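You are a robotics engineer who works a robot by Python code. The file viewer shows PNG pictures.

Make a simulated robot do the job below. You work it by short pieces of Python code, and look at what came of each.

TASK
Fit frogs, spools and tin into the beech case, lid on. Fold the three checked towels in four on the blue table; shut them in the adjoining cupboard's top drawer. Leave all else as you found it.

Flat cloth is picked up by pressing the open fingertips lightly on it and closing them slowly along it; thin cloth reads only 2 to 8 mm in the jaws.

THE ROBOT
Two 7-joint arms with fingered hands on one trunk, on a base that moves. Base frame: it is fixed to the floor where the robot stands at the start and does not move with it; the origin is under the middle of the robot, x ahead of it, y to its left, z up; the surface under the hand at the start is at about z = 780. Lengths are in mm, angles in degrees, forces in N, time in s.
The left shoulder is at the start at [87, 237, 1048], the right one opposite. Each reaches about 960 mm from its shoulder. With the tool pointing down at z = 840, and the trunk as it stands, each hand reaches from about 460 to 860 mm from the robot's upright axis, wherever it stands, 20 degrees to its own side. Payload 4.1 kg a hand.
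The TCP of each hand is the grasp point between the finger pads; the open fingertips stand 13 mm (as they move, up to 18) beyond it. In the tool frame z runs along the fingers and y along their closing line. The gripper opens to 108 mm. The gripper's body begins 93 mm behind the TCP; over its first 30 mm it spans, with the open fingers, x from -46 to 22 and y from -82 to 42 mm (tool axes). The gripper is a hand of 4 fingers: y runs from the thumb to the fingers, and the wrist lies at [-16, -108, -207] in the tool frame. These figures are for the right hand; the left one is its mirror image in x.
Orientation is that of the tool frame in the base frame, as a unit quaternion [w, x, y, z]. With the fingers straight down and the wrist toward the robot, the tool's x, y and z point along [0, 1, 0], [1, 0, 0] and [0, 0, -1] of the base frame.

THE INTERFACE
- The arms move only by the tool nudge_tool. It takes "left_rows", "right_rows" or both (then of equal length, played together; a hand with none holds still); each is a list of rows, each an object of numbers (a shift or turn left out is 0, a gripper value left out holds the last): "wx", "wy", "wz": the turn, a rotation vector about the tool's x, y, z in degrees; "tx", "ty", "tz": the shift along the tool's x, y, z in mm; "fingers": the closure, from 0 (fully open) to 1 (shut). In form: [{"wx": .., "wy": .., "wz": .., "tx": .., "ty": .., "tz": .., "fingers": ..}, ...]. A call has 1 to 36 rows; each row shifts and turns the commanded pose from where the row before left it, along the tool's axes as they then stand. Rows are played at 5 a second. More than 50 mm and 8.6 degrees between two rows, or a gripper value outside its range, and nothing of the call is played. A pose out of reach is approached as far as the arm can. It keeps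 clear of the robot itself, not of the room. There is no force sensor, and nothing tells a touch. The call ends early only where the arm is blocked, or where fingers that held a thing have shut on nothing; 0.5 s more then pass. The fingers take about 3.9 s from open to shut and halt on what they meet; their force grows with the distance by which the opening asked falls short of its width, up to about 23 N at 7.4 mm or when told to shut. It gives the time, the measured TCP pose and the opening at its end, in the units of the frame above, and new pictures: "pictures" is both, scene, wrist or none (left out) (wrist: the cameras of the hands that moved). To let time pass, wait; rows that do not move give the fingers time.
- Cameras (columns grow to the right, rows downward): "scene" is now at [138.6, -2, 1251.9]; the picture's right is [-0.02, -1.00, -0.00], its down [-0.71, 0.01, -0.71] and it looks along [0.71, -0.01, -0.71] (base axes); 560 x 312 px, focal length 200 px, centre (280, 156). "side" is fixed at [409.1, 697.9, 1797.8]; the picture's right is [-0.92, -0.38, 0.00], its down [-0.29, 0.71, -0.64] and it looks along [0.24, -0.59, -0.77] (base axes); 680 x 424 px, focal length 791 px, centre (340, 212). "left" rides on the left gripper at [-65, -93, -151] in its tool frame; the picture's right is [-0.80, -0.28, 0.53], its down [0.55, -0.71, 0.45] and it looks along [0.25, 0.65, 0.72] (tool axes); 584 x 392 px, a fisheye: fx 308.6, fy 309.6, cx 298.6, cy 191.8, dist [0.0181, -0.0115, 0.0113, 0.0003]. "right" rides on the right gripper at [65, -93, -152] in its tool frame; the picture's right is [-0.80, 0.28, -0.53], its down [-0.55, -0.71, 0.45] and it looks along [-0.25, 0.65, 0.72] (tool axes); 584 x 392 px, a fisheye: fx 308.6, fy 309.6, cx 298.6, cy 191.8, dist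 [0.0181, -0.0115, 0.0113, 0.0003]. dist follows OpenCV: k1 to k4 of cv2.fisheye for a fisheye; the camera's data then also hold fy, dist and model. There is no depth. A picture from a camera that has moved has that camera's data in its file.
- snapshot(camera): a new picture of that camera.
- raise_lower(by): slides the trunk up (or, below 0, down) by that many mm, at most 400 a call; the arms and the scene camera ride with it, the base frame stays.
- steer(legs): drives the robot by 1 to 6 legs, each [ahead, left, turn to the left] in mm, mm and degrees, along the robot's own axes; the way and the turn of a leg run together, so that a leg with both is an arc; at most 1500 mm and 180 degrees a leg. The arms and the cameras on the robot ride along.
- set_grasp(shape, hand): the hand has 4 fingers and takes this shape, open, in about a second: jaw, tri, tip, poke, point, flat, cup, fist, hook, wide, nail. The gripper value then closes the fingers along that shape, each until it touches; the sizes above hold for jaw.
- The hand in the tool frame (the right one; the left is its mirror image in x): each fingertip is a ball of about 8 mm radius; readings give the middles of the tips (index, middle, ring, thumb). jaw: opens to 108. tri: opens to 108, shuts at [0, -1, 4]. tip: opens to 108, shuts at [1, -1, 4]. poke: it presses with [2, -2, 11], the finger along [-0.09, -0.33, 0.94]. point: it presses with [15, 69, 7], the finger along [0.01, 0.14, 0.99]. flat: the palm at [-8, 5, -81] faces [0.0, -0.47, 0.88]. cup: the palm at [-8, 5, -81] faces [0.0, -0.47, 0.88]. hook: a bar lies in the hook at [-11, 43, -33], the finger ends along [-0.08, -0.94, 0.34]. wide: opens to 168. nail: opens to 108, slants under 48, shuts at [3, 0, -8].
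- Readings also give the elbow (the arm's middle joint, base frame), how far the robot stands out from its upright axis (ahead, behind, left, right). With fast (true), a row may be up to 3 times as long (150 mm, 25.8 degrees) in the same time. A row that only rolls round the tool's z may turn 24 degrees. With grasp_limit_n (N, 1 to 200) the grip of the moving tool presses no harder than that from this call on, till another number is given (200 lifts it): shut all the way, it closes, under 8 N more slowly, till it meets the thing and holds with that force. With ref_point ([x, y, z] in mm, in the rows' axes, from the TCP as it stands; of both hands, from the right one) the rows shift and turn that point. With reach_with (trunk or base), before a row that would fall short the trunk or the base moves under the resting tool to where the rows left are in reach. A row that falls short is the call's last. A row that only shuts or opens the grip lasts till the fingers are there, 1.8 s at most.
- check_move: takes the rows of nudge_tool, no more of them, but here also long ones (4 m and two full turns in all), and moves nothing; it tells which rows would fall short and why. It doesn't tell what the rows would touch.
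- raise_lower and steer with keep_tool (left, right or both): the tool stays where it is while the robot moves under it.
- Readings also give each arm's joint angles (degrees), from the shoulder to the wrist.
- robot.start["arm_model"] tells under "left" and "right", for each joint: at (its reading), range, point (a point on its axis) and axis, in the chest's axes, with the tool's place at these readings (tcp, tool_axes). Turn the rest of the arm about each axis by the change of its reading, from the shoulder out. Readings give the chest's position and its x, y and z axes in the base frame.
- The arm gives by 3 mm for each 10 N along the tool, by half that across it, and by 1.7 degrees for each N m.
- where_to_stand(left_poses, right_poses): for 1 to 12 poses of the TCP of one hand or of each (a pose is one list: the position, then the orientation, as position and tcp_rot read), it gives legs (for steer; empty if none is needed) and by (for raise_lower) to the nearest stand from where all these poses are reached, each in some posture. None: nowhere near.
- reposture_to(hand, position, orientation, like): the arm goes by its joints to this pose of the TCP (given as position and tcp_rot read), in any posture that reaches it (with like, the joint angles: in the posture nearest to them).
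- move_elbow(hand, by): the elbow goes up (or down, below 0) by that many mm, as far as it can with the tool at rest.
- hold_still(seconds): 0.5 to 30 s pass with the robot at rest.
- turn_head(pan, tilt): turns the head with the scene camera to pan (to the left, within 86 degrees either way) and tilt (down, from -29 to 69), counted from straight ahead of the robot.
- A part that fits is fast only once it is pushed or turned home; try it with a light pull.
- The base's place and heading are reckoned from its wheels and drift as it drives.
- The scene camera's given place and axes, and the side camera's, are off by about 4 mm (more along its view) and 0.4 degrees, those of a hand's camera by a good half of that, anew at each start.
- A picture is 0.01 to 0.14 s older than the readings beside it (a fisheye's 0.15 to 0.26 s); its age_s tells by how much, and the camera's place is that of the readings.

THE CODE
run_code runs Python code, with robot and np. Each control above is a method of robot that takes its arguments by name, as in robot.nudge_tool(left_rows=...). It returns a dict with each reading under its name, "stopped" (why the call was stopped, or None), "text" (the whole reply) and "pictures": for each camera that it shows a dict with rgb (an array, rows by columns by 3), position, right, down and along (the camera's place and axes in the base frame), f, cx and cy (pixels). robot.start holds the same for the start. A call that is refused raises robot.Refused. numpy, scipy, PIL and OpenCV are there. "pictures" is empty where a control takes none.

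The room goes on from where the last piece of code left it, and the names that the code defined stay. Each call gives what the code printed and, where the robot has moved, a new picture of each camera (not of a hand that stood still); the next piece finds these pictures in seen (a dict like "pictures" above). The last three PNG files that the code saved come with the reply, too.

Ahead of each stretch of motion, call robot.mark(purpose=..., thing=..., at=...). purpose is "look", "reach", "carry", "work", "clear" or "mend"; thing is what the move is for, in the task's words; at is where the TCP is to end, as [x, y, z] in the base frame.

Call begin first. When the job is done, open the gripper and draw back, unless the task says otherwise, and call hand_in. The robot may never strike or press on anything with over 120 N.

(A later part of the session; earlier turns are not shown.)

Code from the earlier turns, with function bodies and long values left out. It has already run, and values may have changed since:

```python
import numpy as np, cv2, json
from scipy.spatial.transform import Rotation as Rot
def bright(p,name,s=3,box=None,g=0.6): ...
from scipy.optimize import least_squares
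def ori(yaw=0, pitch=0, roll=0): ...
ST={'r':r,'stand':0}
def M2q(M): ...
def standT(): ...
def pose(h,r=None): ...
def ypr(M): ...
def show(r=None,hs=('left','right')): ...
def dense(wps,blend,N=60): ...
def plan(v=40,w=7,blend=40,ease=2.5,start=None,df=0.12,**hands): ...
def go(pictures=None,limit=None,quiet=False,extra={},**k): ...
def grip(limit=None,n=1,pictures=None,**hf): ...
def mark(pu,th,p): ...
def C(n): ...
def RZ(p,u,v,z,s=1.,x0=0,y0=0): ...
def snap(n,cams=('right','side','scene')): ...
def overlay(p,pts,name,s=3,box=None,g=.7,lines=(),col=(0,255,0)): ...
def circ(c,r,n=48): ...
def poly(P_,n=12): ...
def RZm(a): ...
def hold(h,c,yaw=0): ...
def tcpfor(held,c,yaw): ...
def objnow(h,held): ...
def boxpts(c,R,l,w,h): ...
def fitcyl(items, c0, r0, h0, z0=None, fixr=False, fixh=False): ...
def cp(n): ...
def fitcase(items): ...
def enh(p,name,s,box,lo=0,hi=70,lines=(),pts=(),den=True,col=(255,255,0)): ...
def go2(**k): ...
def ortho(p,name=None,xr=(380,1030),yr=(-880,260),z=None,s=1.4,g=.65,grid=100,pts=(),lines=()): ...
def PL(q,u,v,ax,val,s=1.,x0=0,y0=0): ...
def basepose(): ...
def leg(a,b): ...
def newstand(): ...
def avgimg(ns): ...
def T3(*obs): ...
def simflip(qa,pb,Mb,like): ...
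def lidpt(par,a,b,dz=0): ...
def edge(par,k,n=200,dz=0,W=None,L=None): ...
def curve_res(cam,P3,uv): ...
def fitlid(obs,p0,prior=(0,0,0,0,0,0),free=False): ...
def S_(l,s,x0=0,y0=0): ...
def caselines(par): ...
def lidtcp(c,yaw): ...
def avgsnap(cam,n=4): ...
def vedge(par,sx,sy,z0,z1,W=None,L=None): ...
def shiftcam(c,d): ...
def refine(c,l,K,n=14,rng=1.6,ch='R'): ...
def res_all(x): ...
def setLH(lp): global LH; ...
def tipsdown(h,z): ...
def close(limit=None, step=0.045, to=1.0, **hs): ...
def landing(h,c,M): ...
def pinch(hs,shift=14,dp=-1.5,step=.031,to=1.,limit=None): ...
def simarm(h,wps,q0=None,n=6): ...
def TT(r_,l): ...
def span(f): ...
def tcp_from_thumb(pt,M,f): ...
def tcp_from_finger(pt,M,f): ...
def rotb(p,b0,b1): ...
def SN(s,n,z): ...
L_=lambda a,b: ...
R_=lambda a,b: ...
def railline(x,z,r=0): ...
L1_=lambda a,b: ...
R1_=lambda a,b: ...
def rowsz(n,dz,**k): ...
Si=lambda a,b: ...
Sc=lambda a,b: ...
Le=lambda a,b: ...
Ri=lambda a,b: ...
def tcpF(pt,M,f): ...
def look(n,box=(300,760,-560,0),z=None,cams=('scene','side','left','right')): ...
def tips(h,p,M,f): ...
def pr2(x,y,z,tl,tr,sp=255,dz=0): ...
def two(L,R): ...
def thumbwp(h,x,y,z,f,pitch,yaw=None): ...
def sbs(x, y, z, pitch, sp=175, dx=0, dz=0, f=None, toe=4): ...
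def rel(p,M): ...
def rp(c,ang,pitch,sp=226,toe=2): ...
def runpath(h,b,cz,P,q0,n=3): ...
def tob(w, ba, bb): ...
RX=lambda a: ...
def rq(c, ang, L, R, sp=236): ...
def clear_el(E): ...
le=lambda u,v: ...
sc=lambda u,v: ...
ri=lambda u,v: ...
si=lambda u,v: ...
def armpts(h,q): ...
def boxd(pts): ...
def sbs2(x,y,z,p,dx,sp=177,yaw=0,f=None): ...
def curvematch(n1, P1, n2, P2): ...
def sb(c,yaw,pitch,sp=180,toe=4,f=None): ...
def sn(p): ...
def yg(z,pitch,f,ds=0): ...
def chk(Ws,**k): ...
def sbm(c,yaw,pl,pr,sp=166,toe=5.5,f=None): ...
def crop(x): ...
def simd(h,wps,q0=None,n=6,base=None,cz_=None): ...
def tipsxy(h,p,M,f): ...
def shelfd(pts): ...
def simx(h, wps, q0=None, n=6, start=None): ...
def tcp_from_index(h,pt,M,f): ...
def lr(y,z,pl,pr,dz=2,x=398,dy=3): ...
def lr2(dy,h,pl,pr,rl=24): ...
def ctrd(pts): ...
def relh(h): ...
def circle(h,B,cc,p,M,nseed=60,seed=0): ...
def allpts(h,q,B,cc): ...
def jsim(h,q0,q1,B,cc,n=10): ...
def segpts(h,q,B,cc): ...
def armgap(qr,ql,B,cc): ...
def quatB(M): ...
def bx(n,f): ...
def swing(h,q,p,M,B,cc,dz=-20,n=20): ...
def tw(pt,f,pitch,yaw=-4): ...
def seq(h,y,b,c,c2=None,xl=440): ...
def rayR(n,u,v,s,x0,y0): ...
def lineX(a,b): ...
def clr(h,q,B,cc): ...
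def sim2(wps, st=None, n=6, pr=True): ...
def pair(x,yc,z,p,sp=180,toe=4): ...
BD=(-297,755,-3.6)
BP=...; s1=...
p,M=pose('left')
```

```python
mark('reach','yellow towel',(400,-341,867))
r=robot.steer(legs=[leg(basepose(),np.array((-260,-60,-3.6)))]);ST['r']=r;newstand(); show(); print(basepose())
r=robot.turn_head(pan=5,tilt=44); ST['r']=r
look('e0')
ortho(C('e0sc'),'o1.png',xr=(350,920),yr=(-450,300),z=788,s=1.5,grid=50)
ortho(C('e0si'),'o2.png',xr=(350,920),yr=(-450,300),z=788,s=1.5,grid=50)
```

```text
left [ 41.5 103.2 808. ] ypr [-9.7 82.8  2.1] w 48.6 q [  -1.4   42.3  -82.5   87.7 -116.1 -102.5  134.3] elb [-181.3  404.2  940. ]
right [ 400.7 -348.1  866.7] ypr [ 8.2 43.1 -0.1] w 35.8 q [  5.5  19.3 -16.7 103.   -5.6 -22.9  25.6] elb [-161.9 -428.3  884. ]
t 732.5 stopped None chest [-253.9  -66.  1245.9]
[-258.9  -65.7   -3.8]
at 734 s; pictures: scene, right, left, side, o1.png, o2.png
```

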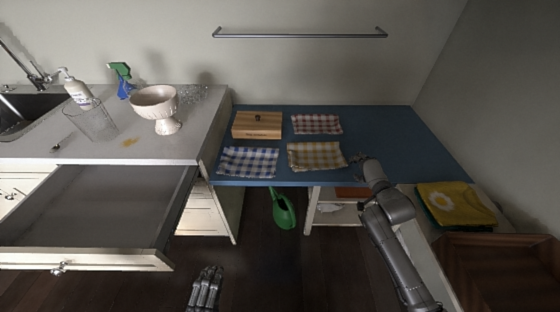

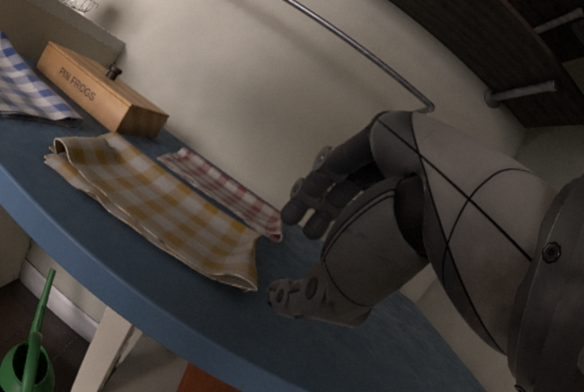

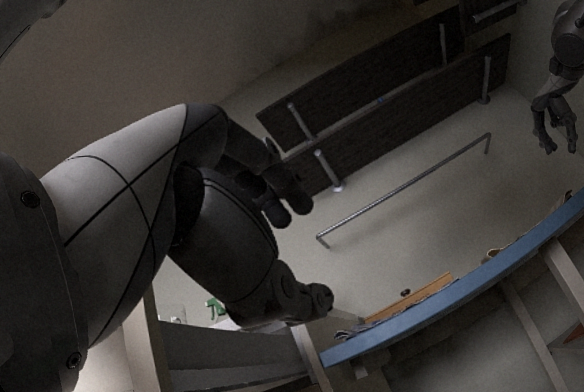

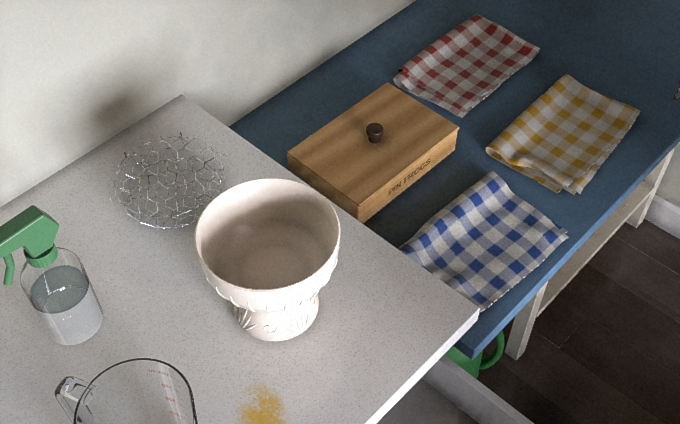

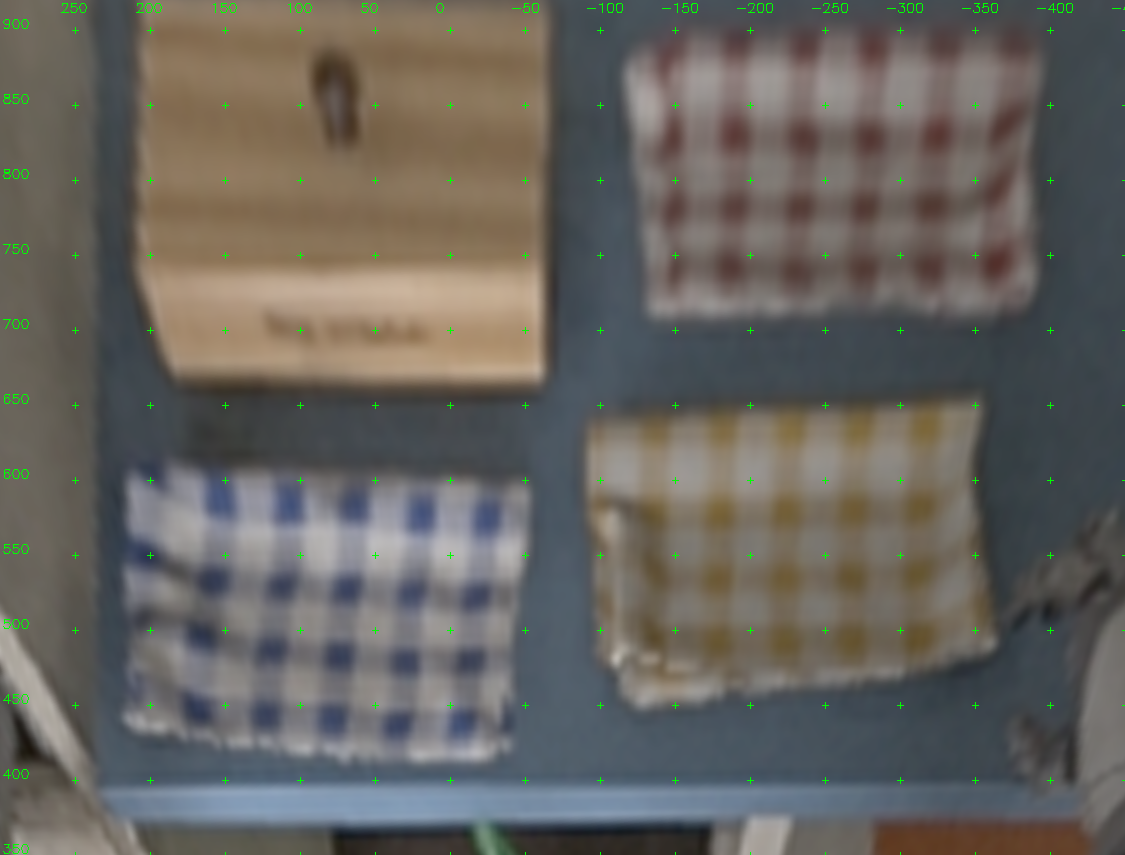

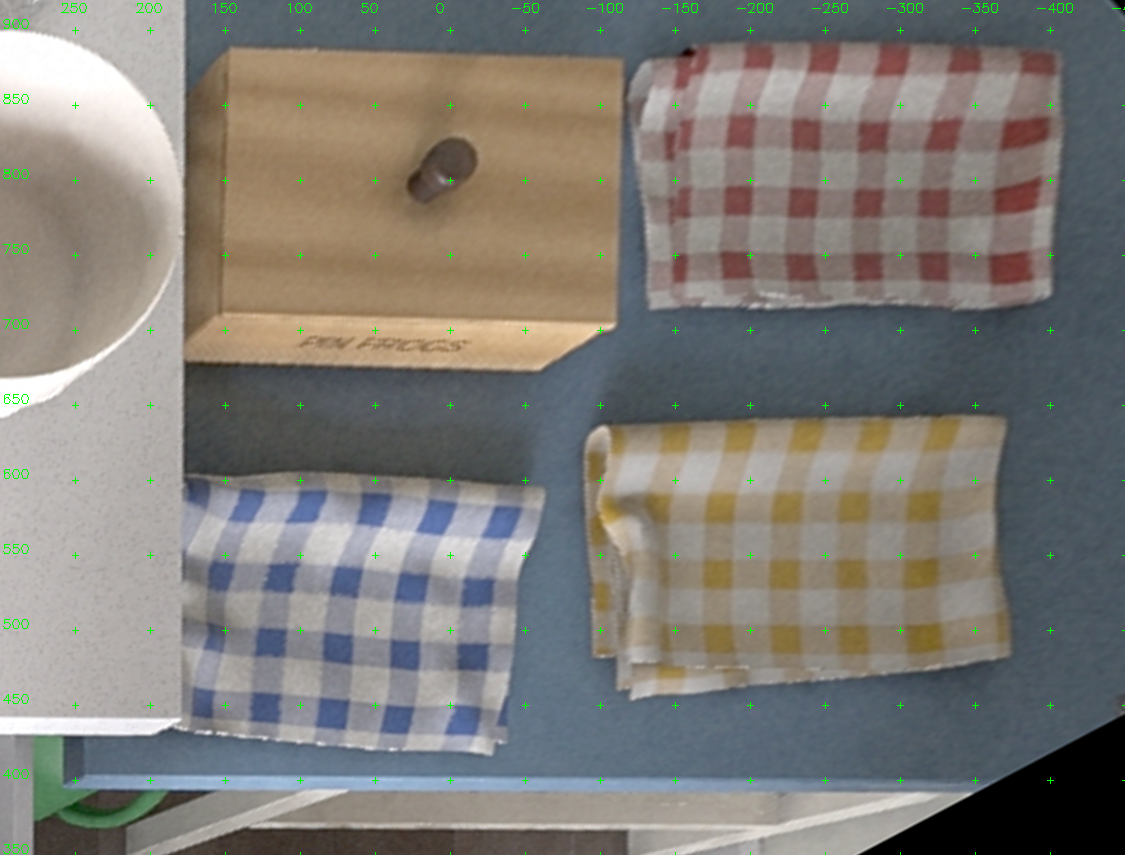

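```python
def th2(xl,xr,yl,yr,z,f,p): return thumbwp('left',xl,yl,z,f,p),thumbwp('right',xr,yr,z,f,p)
def W2(*ws): return [(None,None,w[0][:2],w[1][:2]) for w in ws]
mid=((np.array([270,-80,835.]),ori(-6,62,0),.4),(np.array([440,-338,860.]),ori(6,40,0),.45))
seqA=[mid,th2(510,510,-150,-328,830,.3,36),th2(537,537,-150,-328,793,.3,33),th2(417,413,-150,-328,793,.3,33),th2(345,345,-150,-328,790,.1,50),th2(345,345,-150,-328,730,.03,64),th2(417,417,-150,-328,695,0,67)]
s=sim2(W2(*seqA))
b=basepose(); c=ST['r']['chest position'][2]
Q=swing('left',np.array(ST['r']['left_joint angles']),*pose('left'),b,c,dz=20,n=6)
```

```text
[-259.  -65.   -4.] 1246 gap 149
   l [270 -80 835] q[ 16  23 -73  90 -82 -73 111] e0 el[-42 276 900] sw432 (41, 'front', 6)
   r [ 440 -338  860] q[ 11  16 -17  95  -7 -26  26] e0 el[-103 -407  889] sw451 (80, 'box', 4)
[-259.  -65.   -4.] 1246 gap 21
   l [ 545 -150  859] q[ 46   7 -58  57 -34 -50  91] e0 el[121 134 990] sw544 (16, 'front', 4)
   r [ 545 -328  859] q[ 27  12 -15  74  -6 -26  26] e0 el[   3 -377  927] sw517 (94, 'table', 21)
[-259.  -65.   -4.] 1246 gap 21
   l [ 574 -150  820] q[ 50   3 -59  41 -34 -41  98] e0 el[ 130  100 1006] sw575 (63, 'table', 21)
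   r [ 574 -328  820] q[ 32  10 -15  60  -5 -21  25] e0 el[  35 -362  945] sw551 (63, 'table', 21)
[-259.  -65.   -4.] 1246 gap 21
   l [ 454 -150  820] q[ 36   9 -61  72 -36 -59  87] e0 el[ 72 162 945] sw505 (63, 'table', 21)
   r [ 450 -328  820] q[ 14  13 -17  90  -7 -31  26] e0 el[ -85 -389  890] sw469 (63, 'table', 21)
[-259.  -65.   -4.] 1246 gap 23
   l [ 379 -150  835] q[ 28  12 -68  78 -61 -67 102] e0 el[ 30 189 917] sw478 (44, 'front', 4)
   r [ 379 -328  835] q[ -1   5 -11  97 -17  -8  22] e0 el[-182 -338  864] sw439 (82, 'table', 21)
[-259.  -65.   -4.] 1246 gap 23
   l [ 369 -150  785] q[ 29   8 -75  57 -79 -73 126] e0 el[ 28 164 915] sw532 (45, 'front', 4)
   r [ 369 -328  785] q[ -2  -2  -3  80 -14  23  12] e0 el[-182 -294  863] sw497 (99, 'table', 22)
[-259.  -65.   -4.] 1246 gap 23
   l [ 438 -150  753] q[ 37  -1 -77  27 -81 -71 147] e0 el[ 54  92 941] sw587 (23, 'table', 22)
   r [ 438 -328  753] q[12 -2  0 56 -7 36  6] e0 el[ -91 -299  879] sw558 (23, 'table', 22)
[ -37.   22.  -24.   94. -161.  -69.  169.] [-386.  293.  946.] box 714 e 1.1 gap 219
[ -37.   22.  -24.   94. -161.  -69.  169.] [-386.  293.  946.] box 714 e 1.1 gap 219
[ -37.   22.  -24.   94. -161.  -69.  169.] [-386.  293.  946.] box 714 e 1.1 gap 219
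at 734 s; pictures: none, as the robot has not moved
```

```python
mid=((np.array([290,-125,850.]),ori(-6,58,0),.35),(np.array([430,-338,865.]),ori(6,41,0),.4))
s=sim2([(None,None,(np.array([140,-30,825.]),ori(-8,74,0)),None)]+W2(mid))
mark('reach','yellow towel',(290,-125,850))
go2(left=[((140,-30,825),ori(-8,74,0),.45),mid[0]],right=[((415,-343,866),ori(7,42,0),.55),mid[1]],v=38,blend=60)
b=basepose(); c=ST['r']['chest position'][2]
print(clr('left',np.array(ST['r']['left_joint angles']),b,c))
```

```text
[-259.  -65.   -4.] 1246 gap 242
   l [140 -30 825] q[   6   29  -80   91 -104  -85  121] e0 el[-111  325  901] sw429 (101, 'front', 8)
   r [ 404 -348  884] q[  6  19 -17 103  -6 -23  26] e0 el[-142 -430  887] sw425 (75, 'box', 4)
[-259.  -65.   -4.] 1246 gap 97
   l [ 290 -125  850] q[ 18  16 -70  89 -77 -69 103] e0 el[-34 233 893] sw436 (50, 'front', 4)
   r [ 430 -338  865] q[  9  16 -16  98  -7 -26  26] e0 el[-114 -407  886] sw443 (78, 'box', 4)
left [ 289.5 -125.5  850.1] ypr [-6.1 58.   0.2] w 68.8 q [ 17.8  16.4 -68.6  90.  -77.7 -68.9 102. ] elb [-52.6 233.3 890. ]
right [ 429.7 -338.6  864.1] ypr [ 6.  40.8  0.3] w 65.3 q [  9.8  16.2 -16.2  99.1  -7.1 -26.8  25.7] elb [-130.6 -409.2  884. ]
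t 736.4 stopped None chest [-252.7  -66.6 1245.6]
(49, 'front', 4)
at 736 s; pictures: scene, right, left, side
```

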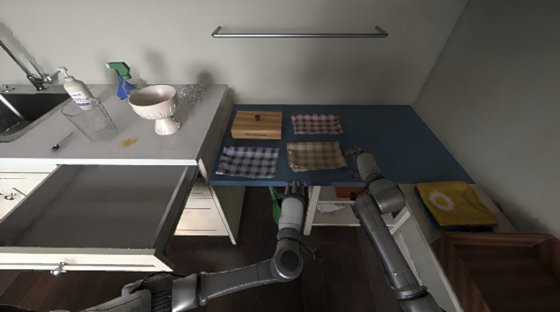

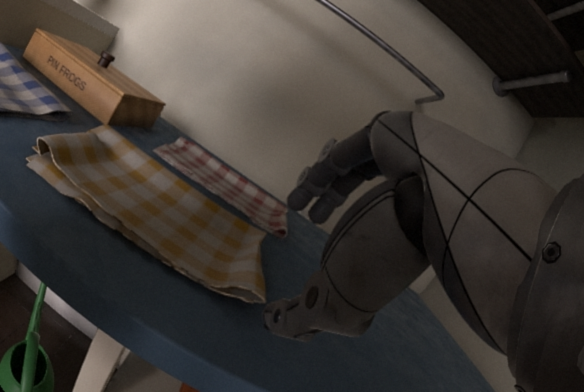

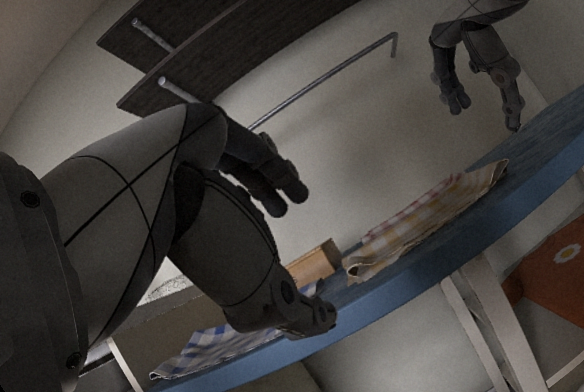

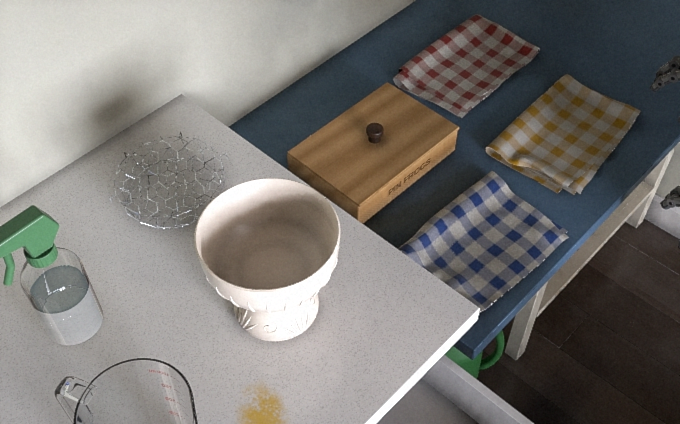

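```python
def nullpath(h,q,B,cc,sg,n=12,step=6):
    p,M,_=allpts(h,q,B,cc); out=[]; dprev=None
    def F(x):
        a,m,pt=allpts(h,x,B,cc); return np.r_[a-p,200*Rot.from_matrix(m.T@M).as_rotvec()]
    for i in range(n):
        J=np.stack([(F(q+np.eye(7)[k]*.01)-F(q))/.01 for k in range(7)],1); d=np.linalg.svd(J)[2][-1]
        if dprev is None:
            d=d*np.sign(allpts(h,q+d,B,cc)[2][3][2]-allpts(h,q,B,cc)[2][3][2])*sg
        else: d=d*np.sign(d@dprev)
        dprev=d; q1=q+d*step
        q=least_squares(lambda x:np.r_[F(x),.02*(x-q1)],q1).x; out.append(q)
        print(q.round().astype(int),allpts(h,q,B,cc)[2][3].round(),clr(h,q,B,cc))
    return out
ql=np.array(ST['r']['left_joint angles'])
QU=nullpath('left',ql,b,c,1,8,10); print(); QD=nullpath('left',ql,b,c,-1,9,10)
```

```text
[ 22  18 -74  90 -74 -74 103] [ -5. 238. 905.] (26, 'front', 4)
[ 27  20 -80  91 -69 -79 105] [ 21. 241. 919.] (11, 'front', 4)
[ 31  21 -85  91 -65 -84 107] [ 46. 241. 934.] (9, 'front', 4)
[ 35  21 -91  92 -61 -89 110] [ 70. 239. 950.] (21, 'front', 4)
[ 40  21 -96  92 -57 -94 113] [ 92. 233. 968.] (39, 'front', 4)
[  44   21 -102   93  -52  -98  116] [113. 225. 985.] (60, 'front', 6)
[  49   20 -107   93  -47 -102  119] [ 132.  215. 1004.] (83, 'front', 6)
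[  53   20 -113   94  -42 -106  123] [ 149.  203. 1022.] (107, 'front', 6)

[ 14  14 -63  90 -82 -63 101] [-58. 223. 883.] (76, 'front', 4)
[ 10  12 -58  90 -86 -58 100] [-84. 212. 874.] (103, 'front', 6)
[  6   9 -53  89 -91 -52 100] [-109.  198.  868.] (129, 'front', 6)
[  2   6 -48  89 -96 -47 101] [-132.  182.  864.] (155, 'front', 7)
[  -1    3  -43   89 -101  -42  102] [-153.  165.  862.] (177, 'front', 7)
[  -4    0  -39   89 -107  -37  104] [-172.  147.  862.] (198, 'front', 8)
[  -6   -3  -35   90 -113  -32  106] [-189.  130.  864.] (204, 'table', 22)
[  -9   -6  -31   90 -120  -28  110] [-202.  114.  867.] (204, 'table', 22)
[ -10   -8  -28   91 -126  -24  114] [-213.  100.  870.] (204, 'table', 22)
at 736 s; pictures: none, as the robot has not moved
```

```python
for k in (2,4):
    print('=====',k)
    st=dict(b=np.array(b),c=c,left=(*pose('left'),QD[k]),right=(*pose('right'),np.array(ST['r']['right_joint angles'])))
    s1=sim2(W2(*seqA[2:4],*seqA[5:])+[(None,None,*pair(397,-238,801,58)),(None,1376,*pair(397,-238,931,58)),(None,None,*pair(360,-238,1010,28)),((-297,750,-3.6),None,None,None),(None,None,*pair(245,577,806,15)),(None,None,*pair(235,577,960,20))],st=st)
```

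```text
===== 2
[-258.  -66.   -4.] 1246 gap 21
   l [ 574 -150  820] q[ 44  -4 -36  38 -51 -35  87] e0 el[101  68 985] sw575 (61, 'table', 21)
   r [ 574 -328  820] q[ 32  10 -14  61  -5 -21  25] e0 el[  35 -362  944] sw550 (63, 'table', 21)
[-258.  -66.   -4.] 1246 gap 21
   l [ 454 -150  820] q[ 25  -3 -39  70 -49 -48  71] e0 el[  5 103 909] sw505 (63, 'table', 21)
   r [ 450 -328  820] q[ 13  13 -17  90  -7 -31  25] e0 el[ -85 -389  889] sw468 (63, 'table', 21)
[-258.  -66.   -4.] 1246 gap 23
   l [ 369 -150  785] q[ 21   5 -58  57 -97 -63 126] e0 el[-18 153 892] sw531 (72, 'table', 21)
   r [ 369 -328  785] q[ -2  -2  -4  80 -13  23  11] e0 el[-182 -295  863] sw496 (74, 'table', 21)
[-258.  -66.   -4.] 1246 gap 23
   l [ 438 -150  753] q[  32   -2  -59   28 -100  -66  146] e0 el[ 38  91 929] sw586 (23, 'table', 22)
   r [ 438 -328  753] q[12 -2  0 57 -7 36  5] e0 el[ -91 -300  878] sw557 (23, 'table', 22)
[-258.  -66.   -4.] 1246 gap 25
   l [ 397 -148  801] q[ 21   5 -54  62 -89 -55 117] e0 el[-11 154 895] sw519 (32, 'table', 22)
   r [ 397 -328  801] q[  1   0  -5  84 -14  10  14] e0 el[-163 -306  864] sw484 (32, 'table', 22)
[-258.  -66.   -4.] 1376 gap 25
   l [ 397 -148  931] q[ 21   5 -54  62 -89 -55 117] e0 el[ -11  154 1026] sw519 (91, 'front', 4)
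   r [ 397 -328  931] q[  1  -1  -5  84 -14  10  14] e0 el[-163 -306  995] sw485 (98, 'table', 21)
[-258.  -66.   -4.] 1376 gap 22
   l [ 360 -148 1010] q[ 19  -1 -46  95 -39 -68  57] e0 el[ -31  121 1021] sw428 (144, 'front', 6)
   r [ 360 -328 1010] q[  6  16 -18 115  -3 -53  22] e0 el[-138 -410 1011] sw382 (145, 'box', 4)
[-297.  750.   -4.] 1376 gap 22
   l [ 321  670 1010] q[ 19  -1 -46  95 -39 -68  57] e0 el[ -71  938 1021] sw428 (91, 'front', 8)
   r [ 322  490 1010] q[  6  16 -18 115  -3 -53  22] e0 el[-176  407 1011] sw382 (138, 'front', 8)
[-297.  750.   -4.] 1376 gap 18
   l [245 667 806] q[  9  -1 -51  76 -42 -57  71] e0 el[-132  944 1002] sw491 (30, 'front', 20)
   r [245 487 806] q[ -4  13 -20  97  -5 -38  20] e0 el[-247  433 1000] sw447 (30, 'front', 20)
[-297.  750.   -4.] 1376 gap 20
   l [235 667 960] q[  9  -2 -52 101 -40 -73  55] e0 el[-134  938 1003] sw408 (50, 'front', 20)
   r [235 487 960] q[ -5  18 -20 122  -3 -57  21] e0 el[-250  402 1007] sw353 (50, 'front', 20)
===== 4
[-258.  -66.   -4.] 1246 gap 21
   l [ 574 -150  820] q[ 43  -9 -21  37 -62 -30  82] e0 el[ 87  46 980] sw575 (61, 'table', 21)
   r [ 574 -328  820] q[ 32  10 -14  61  -5 -21  25] e0 el[  35 -362  944] sw550 (63, 'table', 21)
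[-258.  -66.   -4.] 1246 gap 21
   l [ 454 -150  820] q[ 20 -12 -26  69 -57 -40  61] e0 el[-30  55 905] sw506 (63, 'table', 21)
   r [ 450 -328  820] q[ 13  13 -17  90  -7 -31  25] e0 el[ -85 -389  889] sw468 (63, 'table', 21)
[-258.  -66.   -4.] 1246 gap 23
   l [ 369 -150  785] q[  17    2  -49   57 -107  -57  127] e0 el[-42 141 884] sw532 (72, 'table', 21)
   r [ 369 -328  785] q[ -2  -2  -4  80 -13  23  11] e0 el[-182 -295  863] sw496 (74, 'table', 21)
[-258.  -66.   -4.] 1246 gap 23
   l [ 438 -150  753] q[  30   -4  -49   28 -111  -63  147] e0 el[ 29  88 925] sw586 (23, 'table', 22)
   r [ 438 -328  753] q[12 -2  0 57 -7 36  5] e0 el[ -91 -300  878] sw557 (23, 'table', 22)
[-258.  -66.   -4.] 1246 gap 25
   l [ 397 -148  801] q[ 17   1 -45  62 -99 -49 118] e0 el[-38 138 886] sw519 (32, 'table', 22)
   r [ 397 -328  801] q[  1   0  -5  84 -14  10  14] e0 el[-163 -306  864] sw484 (32, 'table', 22)
[-258.  -66.   -4.] 1376 gap 25
   l [ 397 -148  931] q[ 17   1 -45  62 -99 -49 118] e0 el[ -38  138 1016] sw520 (98, 'table', 21)
   r [ 397 -328  931] q[  1  -1  -5  84 -14  10  14] e0 el[-163 -306  995] sw485 (98, 'table', 21)
[-258.  -66.   -4.] 1376 gap 22
   l [ 360 -148 1010] q[ 13 -10 -38  94 -44 -61  47] e0 el[ -74   73 1016] sw429 (168, 'front', 6)
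   r [ 360 -328 1010] q[  6  16 -18 115  -3 -53  22] e0 el[-138 -410 1011] sw382 (145, 'box', 4)
[-297.  750.   -4.] 1376 gap 22
   l [ 321  670 1010] q[ 13 -10 -38  94 -44 -61  47] e0 el[-114  890 1016] sw429 (103, 'front', 8)
   r [ 322  490 1010] q[  6  16 -18 115  -3 -53  22] e0 el[-176  407 1011] sw382 (138, 'front', 8)
[-297.  750.   -4.] 1376 gap 18
   l [245 667 806] q[  4  -8 -41  75 -48 -50  62] e0 el[-169  905 1003] sw492 (30, 'front', 20)
   r [245 487 806] q[ -4  13 -20  97  -5 -38  20] e0 el[-247  433 1000] sw447 (30, 'front', 20)
[-297.  750.   -4.] 1376 gap 20
   l [235 667 960] q[  2 -11 -44  99 -45 -66  45] e0 el[-182  890 1005] sw410 (50, 'front', 20)
   r [235 487 960] q[ -5  18 -20 122  -3 -57  21] e0 el[-250  402 1007] sw353 (50, 'front', 20)
at 736 s; pictures: none, as the robot has not moved
```

```python
r=robot.move_elbow(hand='left',by=-22); ST['r']=r; show()
s=sim2(W2(*seqA[1:3]))
```

```text
left [ 290.1 -125.9  850.2] ypr [-6.2 57.9  0.2] w 69.1 q [ 10.2  12.  -58.5  89.5 -85.8 -58.6 100.3] elb [-101.4  215.2  872. ]
right [ 430.1 -338.6  863.8] ypr [ 6.  40.8  0.3] w 65.3 q [  9.8  16.2 -16.2  99.1  -7.  -26.8  25.7] elb [-130.6 -409.2  884. ]
t 737.4 stopped None chest [-252.6  -66.7 1245.6]
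[-258.  -66.   -4.] 1246 gap 21
   l [ 545 -150  859] q[ 40   1 -43  56 -43 -45  81] e0 el[ 90 105 964] sw543 (76, 'front', 4)
   r [ 545 -328  859] q[ 27  12 -15  75  -6 -26  26] e0 el[   3 -377  926] sw516 (95, 'table', 21)
[-258.  -66.   -4.] 1246 gap 21
   l [ 574 -150  820] q[ 46  -1 -44  39 -45 -37  90] e0 el[110  80 989] sw574 (63, 'table', 21)
   r [ 574 -328  820] q[ 32  10 -14  61  -5 -21  25] e0 el[  35 -362  944] sw550 (63, 'table', 21)
at 737 s; pictures: scene, side
```

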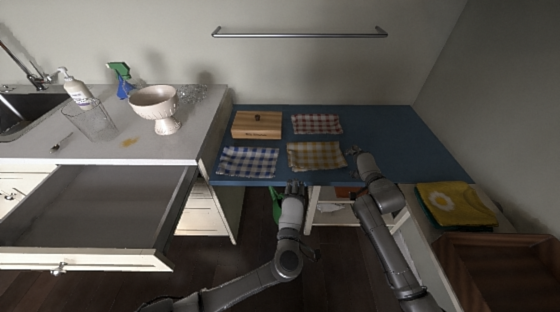

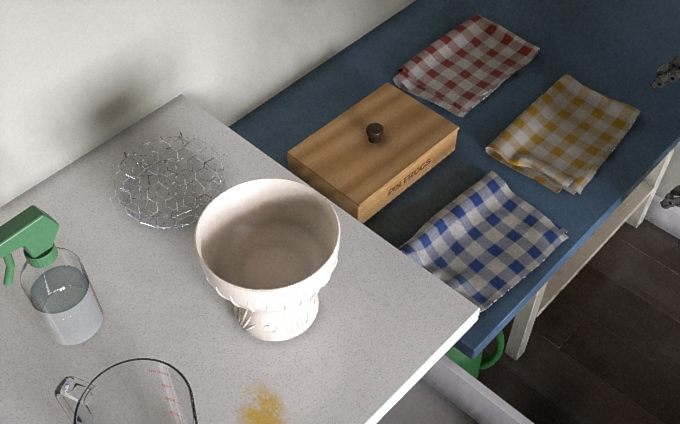

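```python
yl,yr=-158,-335
mark('reach','yellow towel',(574,yl,820))
ws=[th2(500,510,yl,yr,838,.3,38),th2(539,539,yl,yr,812,.3,33),th2(539,539,yl,yr,793,.3,33)]
go2(left=[w[0] for w in ws],right=[w[1] for w in ws],v=[36,20,8],blend=12)
print(ws[-1][0][0],ws[-1][1][0],ST['r']['left_fingertips'][3],ST['r']['right_fingertips'][3])
mark('carry','yellow towel',(455,yl,820))
w=th2(495,494,yl,yr,793,.3,33)
go2(left=[w[0]],right=[w[1]],v=10)
look('e1')
ortho(C('e1si'),'o2.png',xr=(350,700),yr=(-450,0),z=788,s=2,grid=50)
bright(C('e1le'),'o1.png',2,None,.8)
```

```text
left [ 577.4 -153.1  818.3] ypr [-3.5 32.6  0.5] w 73.3 q [ 49.4   1.7 -53.4  41.1 -36.8 -41.4  93.7] elb [ 107.6   92.3 1002. ]
right [ 575.1 -335.9  820.9] ypr [ 4.  33.1 -0.4] w 76.8 q [ 32.6  11.1 -14.   63.1  -4.2 -22.   24.1] elb [  15.7 -366.5  943. ]
t 740.8 stopped None chest [-251.3  -67.1 1245.7]
[ 575.7 -158.   820.1] [ 575.7 -335.   820.1] [4.9, -43.3, 3.1] [-4.7, -45.1, 3.0]
left [ 529.3 -161.9  822.8] ypr [-4.5 33.7 -0.2] w 74.6 q [ 42.5   4.1 -53.3  56.  -38.1 -48.   88.6] elb [ 82.6 119.3 970. ]
right [ 530.9 -334.9  820. ] ypr [ 4.  33.1  0. ] w 74.2 q [ 25.4  12.3 -15.   74.9  -4.5 -26.5  24.3] elb [ -26.5 -379.   918. ]
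t 743.5 stopped None chest [-251.   -67.1 1245.6]
at 744 s; pictures: scene, right, left, side, o2.png, o1.png
```

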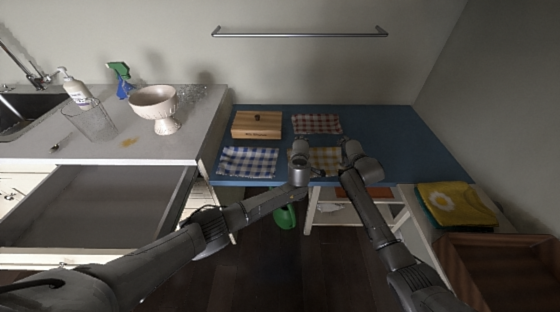

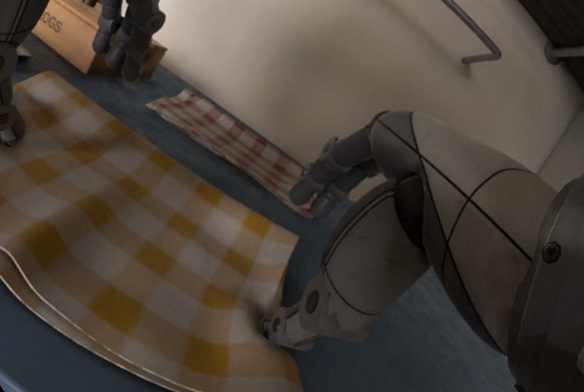

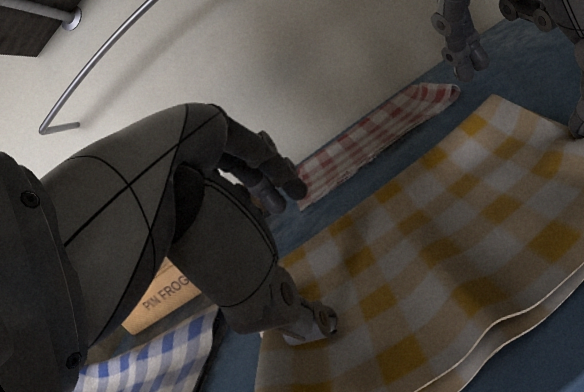

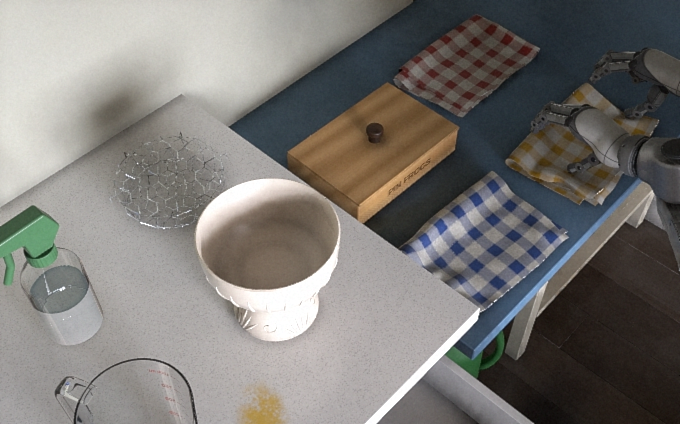

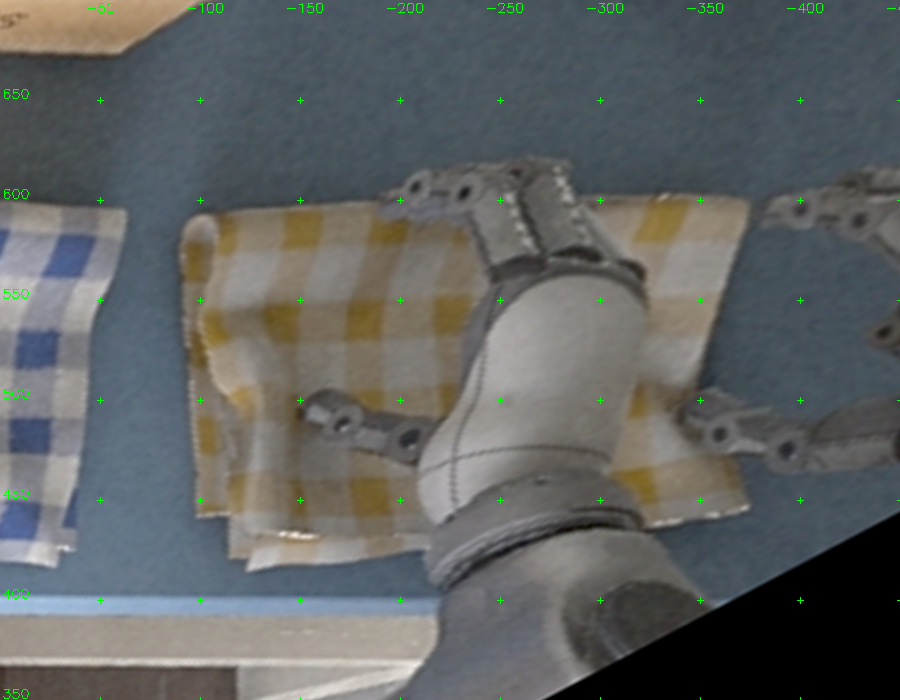

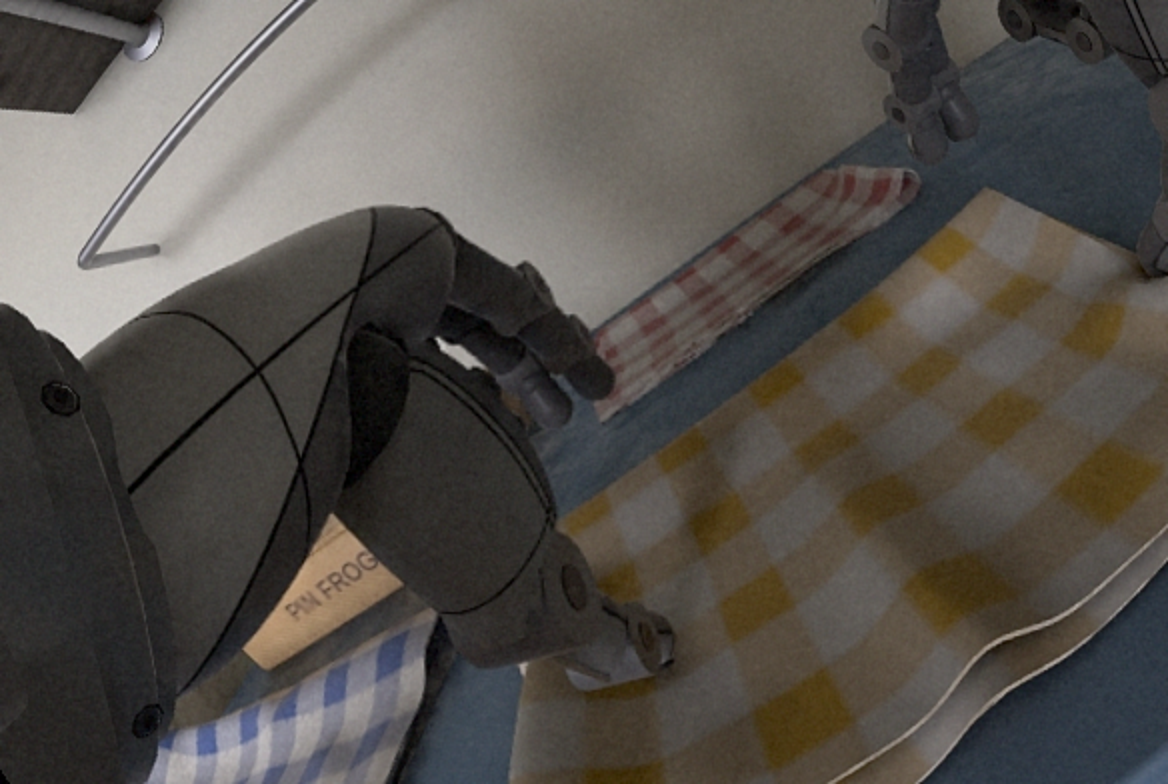

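```python
w=th2(415,411,-160,yr,793.5,.3,35)
go2(left=[w[0]],right=[w[1]],v=12)
mark('reach','yellow towel',(370,-150,800))
ws=[th2(412,408,-158,-334,818,.25,38),th2(345,345,-152,-330,812,.1,52),th2(325,325,-150,-328,755,.03,62)]
s=sim2(W2(*ws))
go2(left=[w[0] for w in ws],right=[w[1] for w in ws],v=[14,26,26],blend=15,df=.07)
look('e2')
bright(C('e2le'),'o1.png',2,None,.8);bright(C('e2ri'),'o2.png',2,None,.8)
ortho(C('e2si'),'o3.png',xr=(300,650),yr=(-450,0),z=788,s=2,grid=50)
```

```text
left [ 451.  -159.4  822.4] ypr [-3.8 34.7 -0.3] w 74.2 q [ 33.1   6.1 -55.3  72.4 -42.  -57.5  84.5] elb [ 36.7 148.1 930. ]
right [ 446.9 -335.3  822.1] ypr [ 3.8 35.   0. ] w 74.6 q [ 12.7  12.6 -15.4  92.   -7.9 -29.5  24.3] elb [-109.5 -385.4  884. ]
t 745.9 stopped None chest [-251.8  -67.1 1245.6]
[-257.  -67.   -4.] 1246 gap 20
   l [ 448 -158  850] q[ 32   7 -56  75 -44 -59  85] e0 el[ 54 151 930] sw494 (78, 'front', 4)
   r [ 444 -334  850] q[ 11  12 -15  94  -9 -29  24] e0 el[ -97 -387  884] sw453 (81, 'table', 21)
[-257.  -67.   -4.] 1246 gap 23
   l [ 377 -152  858] q[ 25  10 -63  80 -66 -64  98] e0 el[ 12 183 906] sw468 (53, 'front', 4)
   r [ 377 -330  858] q[ -2   5 -11 100 -16  -9  21] e0 el[-184 -341  864] sw427 (103, 'table', 21)
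[-257.  -67.   -4.] 1246 gap 23
   l [ 351 -150  809] q[ 24  10 -69  68 -82 -69 117] e0 el[  3 180 901] sw504 (53, 'front', 4)
   r [ 351 -328  809] q[ -6  -1  -6  89 -15  15  14] e0 el[-208 -300  862] sw467 (127, 'table', 22)
left [ 350.6 -149.7  808.7] ypr [-3.9 62.1 -0.1] w 103.7 q [ 24.3   9.8 -67.8  68.4 -82.9 -68.8 116.9] elb [-15.8 183.  900. ]
right [ 350.7 -327.4  809.5] ypr [ 3.7 62.   0.4] w 104.0 q [ -5.   -1.1  -5.4  89.9 -16.1  15.4  14.9] elb [-224.2 -297.8  860. ]
t 748.3 stopped None chest [-253.   -66.5 1245.5]
at 748 s; pictures: scene, right, left, side, o1.png, o2.png, o3.png
```

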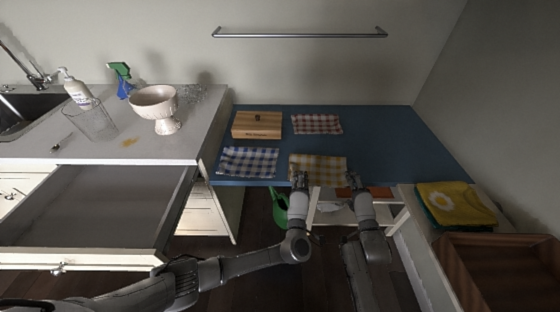

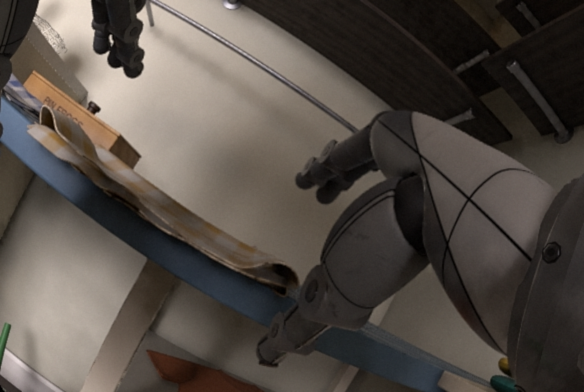

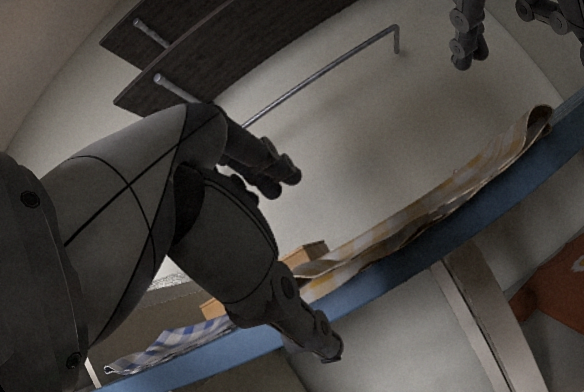

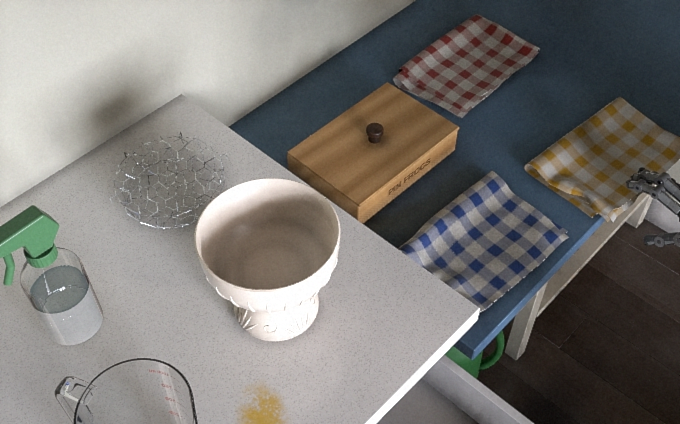

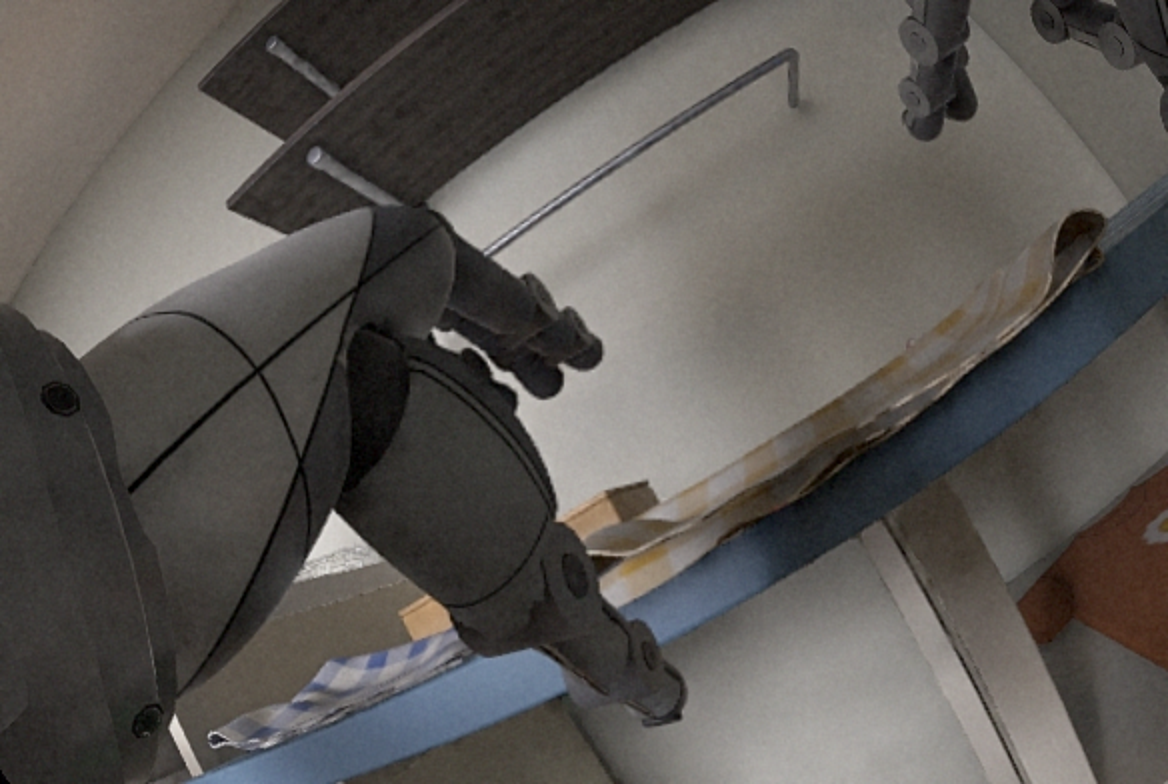

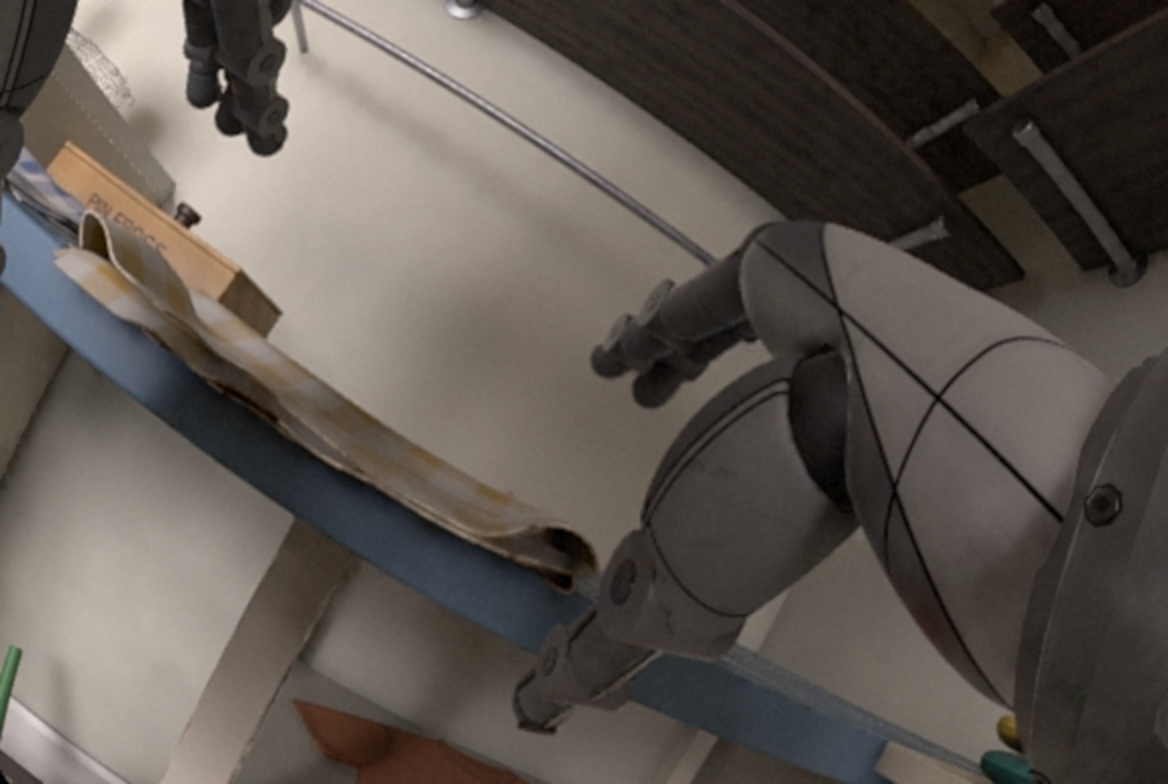

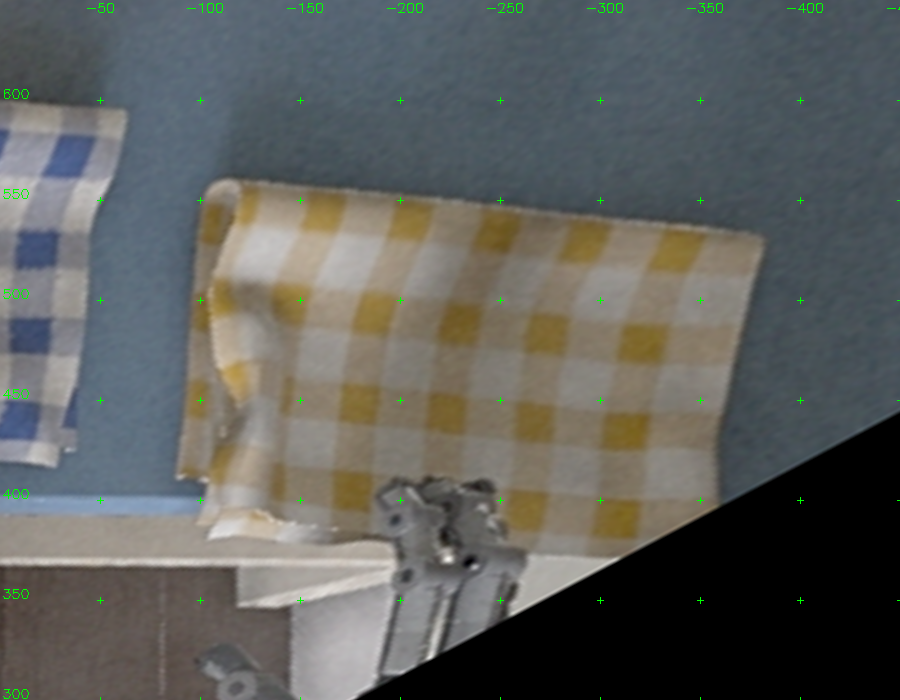

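```python
def fingwp(h,x,y,z,f,pitch,yaw=None):
    yaw=(-4 if h=='left' else 4) if yaw is None else yaw
    M=ori(yaw,pitch,0); p=np.array((x,y,z),float)-M@np.array([0,span(f)/2,4.]); p[1]=y
    return (p,M,f)
def fi2(xl,xr,yl,yr,z,f,p): return fingwp('left',xl,yl,z,f,p),fingwp('right',xr,yr,z,f,p)
yl,yr=-152,-326
ws=[fi2(440,425,yl,yr,825,.03,58),fi2(468,436,yl,yr,806,.03,55),fi2(468,436,yl,yr,791,.03,55),fi2(416,418,yl,yr,791,.03,55)]
for w in ws: print(tips('left',*w[0]).tolist())
s=sim2(W2(*ws))
for uv in ((55,255),(150,335),(250,405),(400,505),(520,562),(570,590),(595,560)): print(uv,RZ(C('e2ri'),*uv,783,2))
print(T3(('e2le',1097,262,2,0,0),('e2ri',570,590,2,0,0)),T3(('e2le',1088,212,2,0,0),('e2ri',575,530,2,0,0)))
```

```text
[[439.4, -163.4, 825.0], [440.7, -144.5, 825.0], [438.6, -126.3, 827.1], [375.9, -143.2, 724.2]]
[[467.4, -163.6, 806.0], [468.7, -144.6, 806.0], [466.7, -126.5, 808.3], [398.7, -143.0, 708.7]]
[[467.4, -163.6, 791.0], [468.7, -144.6, 791.0], [466.7, -126.5, 793.3], [398.7, -143.0, 693.7]]
[[415.4, -163.6, 791.0], [416.7, -144.6, 791.0], [414.7, -126.5, 793.3], [346.7, -143.0, 693.7]]
[-258.  -66.   -4.] 1246 gap 21
   l [ 405 -152  776] q[ 29   6 -67  55 -79 -63 124] e0 el[ 27 153 914] sw537 (63, 'front', 4)
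   r [ 390 -326  776] q[  1  -2  -4  80 -15  15  13] e0 el[-165 -299  864] sw496 (75, 'table', 22)
[-258.  -66.   -4.] 1246 gap 26
   l [ 430 -152  759] q[ 31   5 -66  48 -77 -60 127] e0 el[ 40 138 923] sw552 (33, 'table', 22)
   r [ 398 -326  759] q[  2  -1  -4  77 -15  13  13] e0 el[-154 -301  865] sw504 (58, 'table', 22)
[-258.  -66.   -4.] 1246 gap 26
   l [ 430 -152  744] q[ 32   3 -67  44 -78 -60 130] e0 el[ 40 130 924] sw560 (23, 'table', 22)
   r [ 398 -326  744] q[  3  -2  -3  74 -14  15  12] e0 el[-150 -299  866] sw513 (51, 'table', 22)
[-258.  -66.   -4.] 1246 gap 19
   l [ 378 -152  744] q[ 26   6 -68  54 -79 -63 124] e0 el[  9 152 905] sw539 (30, 'table', 22)
   r [ 380 -326  744] q[  0  -2  -4  77 -15  15  13] e0 el[-168 -299  864] sw505 (54, 'table', 22)
(55, 255) [ 323.1 -157.4  783. ]
(150, 335) [ 318.7 -200.7  783. ]
(250, 405) [ 328.5 -231.1  783. ]
(400, 505) [ 327.9 -277.9  783. ]
(520, 562) [ 370.7 -322.   783. ]
(570, 590) [ 369.6 -341.6  783. ]
(595, 560) [1777.3 -823.7  783. ]
(array([ 380.7, -345.1,  783.8]), [1.6, 1.6]) (array([ 336., -323.,  801.]), [0.1, 0.1])
at 748 s; pictures: none, as the robot has not moved
```

```python
mark('carry','yellow towel',(378,yl,744))
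ws=[fi2(440,425,yl,yr,828,.03,58),fi2(468,440,yl,yr,806,.03,55),fi2(468,440,yl,yr,791,.03,55)]
go2(left=[w[0] for w in ws],right=[w[1] for w in ws],v=[24,16,7],blend=8)
print(ST['r']['left_fingertips'],ST['r']['right_fingertips'])
w=fi2(415,416,yl,yr,791,.03,55)
go2(left=[w[0]],right=[w[1]],v=9)
look('e3')
bright(C('e3le'),'o1.png',2,None,.8);bright(C('e3ri'),'o2.png',2,None,.8)
ortho(C('e3si'),'o3.png',xr=(300,650),yr=(-450,0),z=788,s=2,grid=50)
```

```text
left [ 430.6 -152.4  744.3] ypr [-4.3 55.2  0.3] w 103.7 q [ 32.1   4.1 -66.   45.8 -79.2 -59.9 129.1] elb [ 23.5 134.7 923. ]
right [ 402.  -326.1  744.5] ypr [ 4.4 55.  -0.2] w 104.3 q [  4.   -1.3  -3.2  74.6 -13.8  15.1  12.2] elb [-164.7 -300.2  864. ]
t 750.7 stopped None chest [-252.5  -66.6 1245.5]
[[-8.7, 60.0, 4.3], [9.4, 60.4, 4.1], [28.4, 60.4, 1.1], [6.8, -60.0, 1.9]] [[9.9, 60.3, 4.1], [-10.6, 59.9, 3.8], [-27.1, -7.0, -60.0], [-7.0, -59.2, 1.7]]
left [ 377.3 -151.8  744.5] ypr [-4.  54.6 -0.1] w 102.4 q [ 25.9   6.1 -66.4  56.3 -79.7 -62.9 122.5] elb [ -9.2 156.6 903. ]
right [ 379.2 -325.6  744.3] ypr [ 4.1 55.1  0.1] w 104.3 q [  0.5  -1.2  -4.2  78.2 -14.4  14.8  12.8] elb [-187.5 -299.1  861. ]
t 752.7 stopped None chest [-252.9  -66.5 1245.5]
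at 753 s; pictures: scene, right, left, side, o1.png, o2.png, o3.png
```

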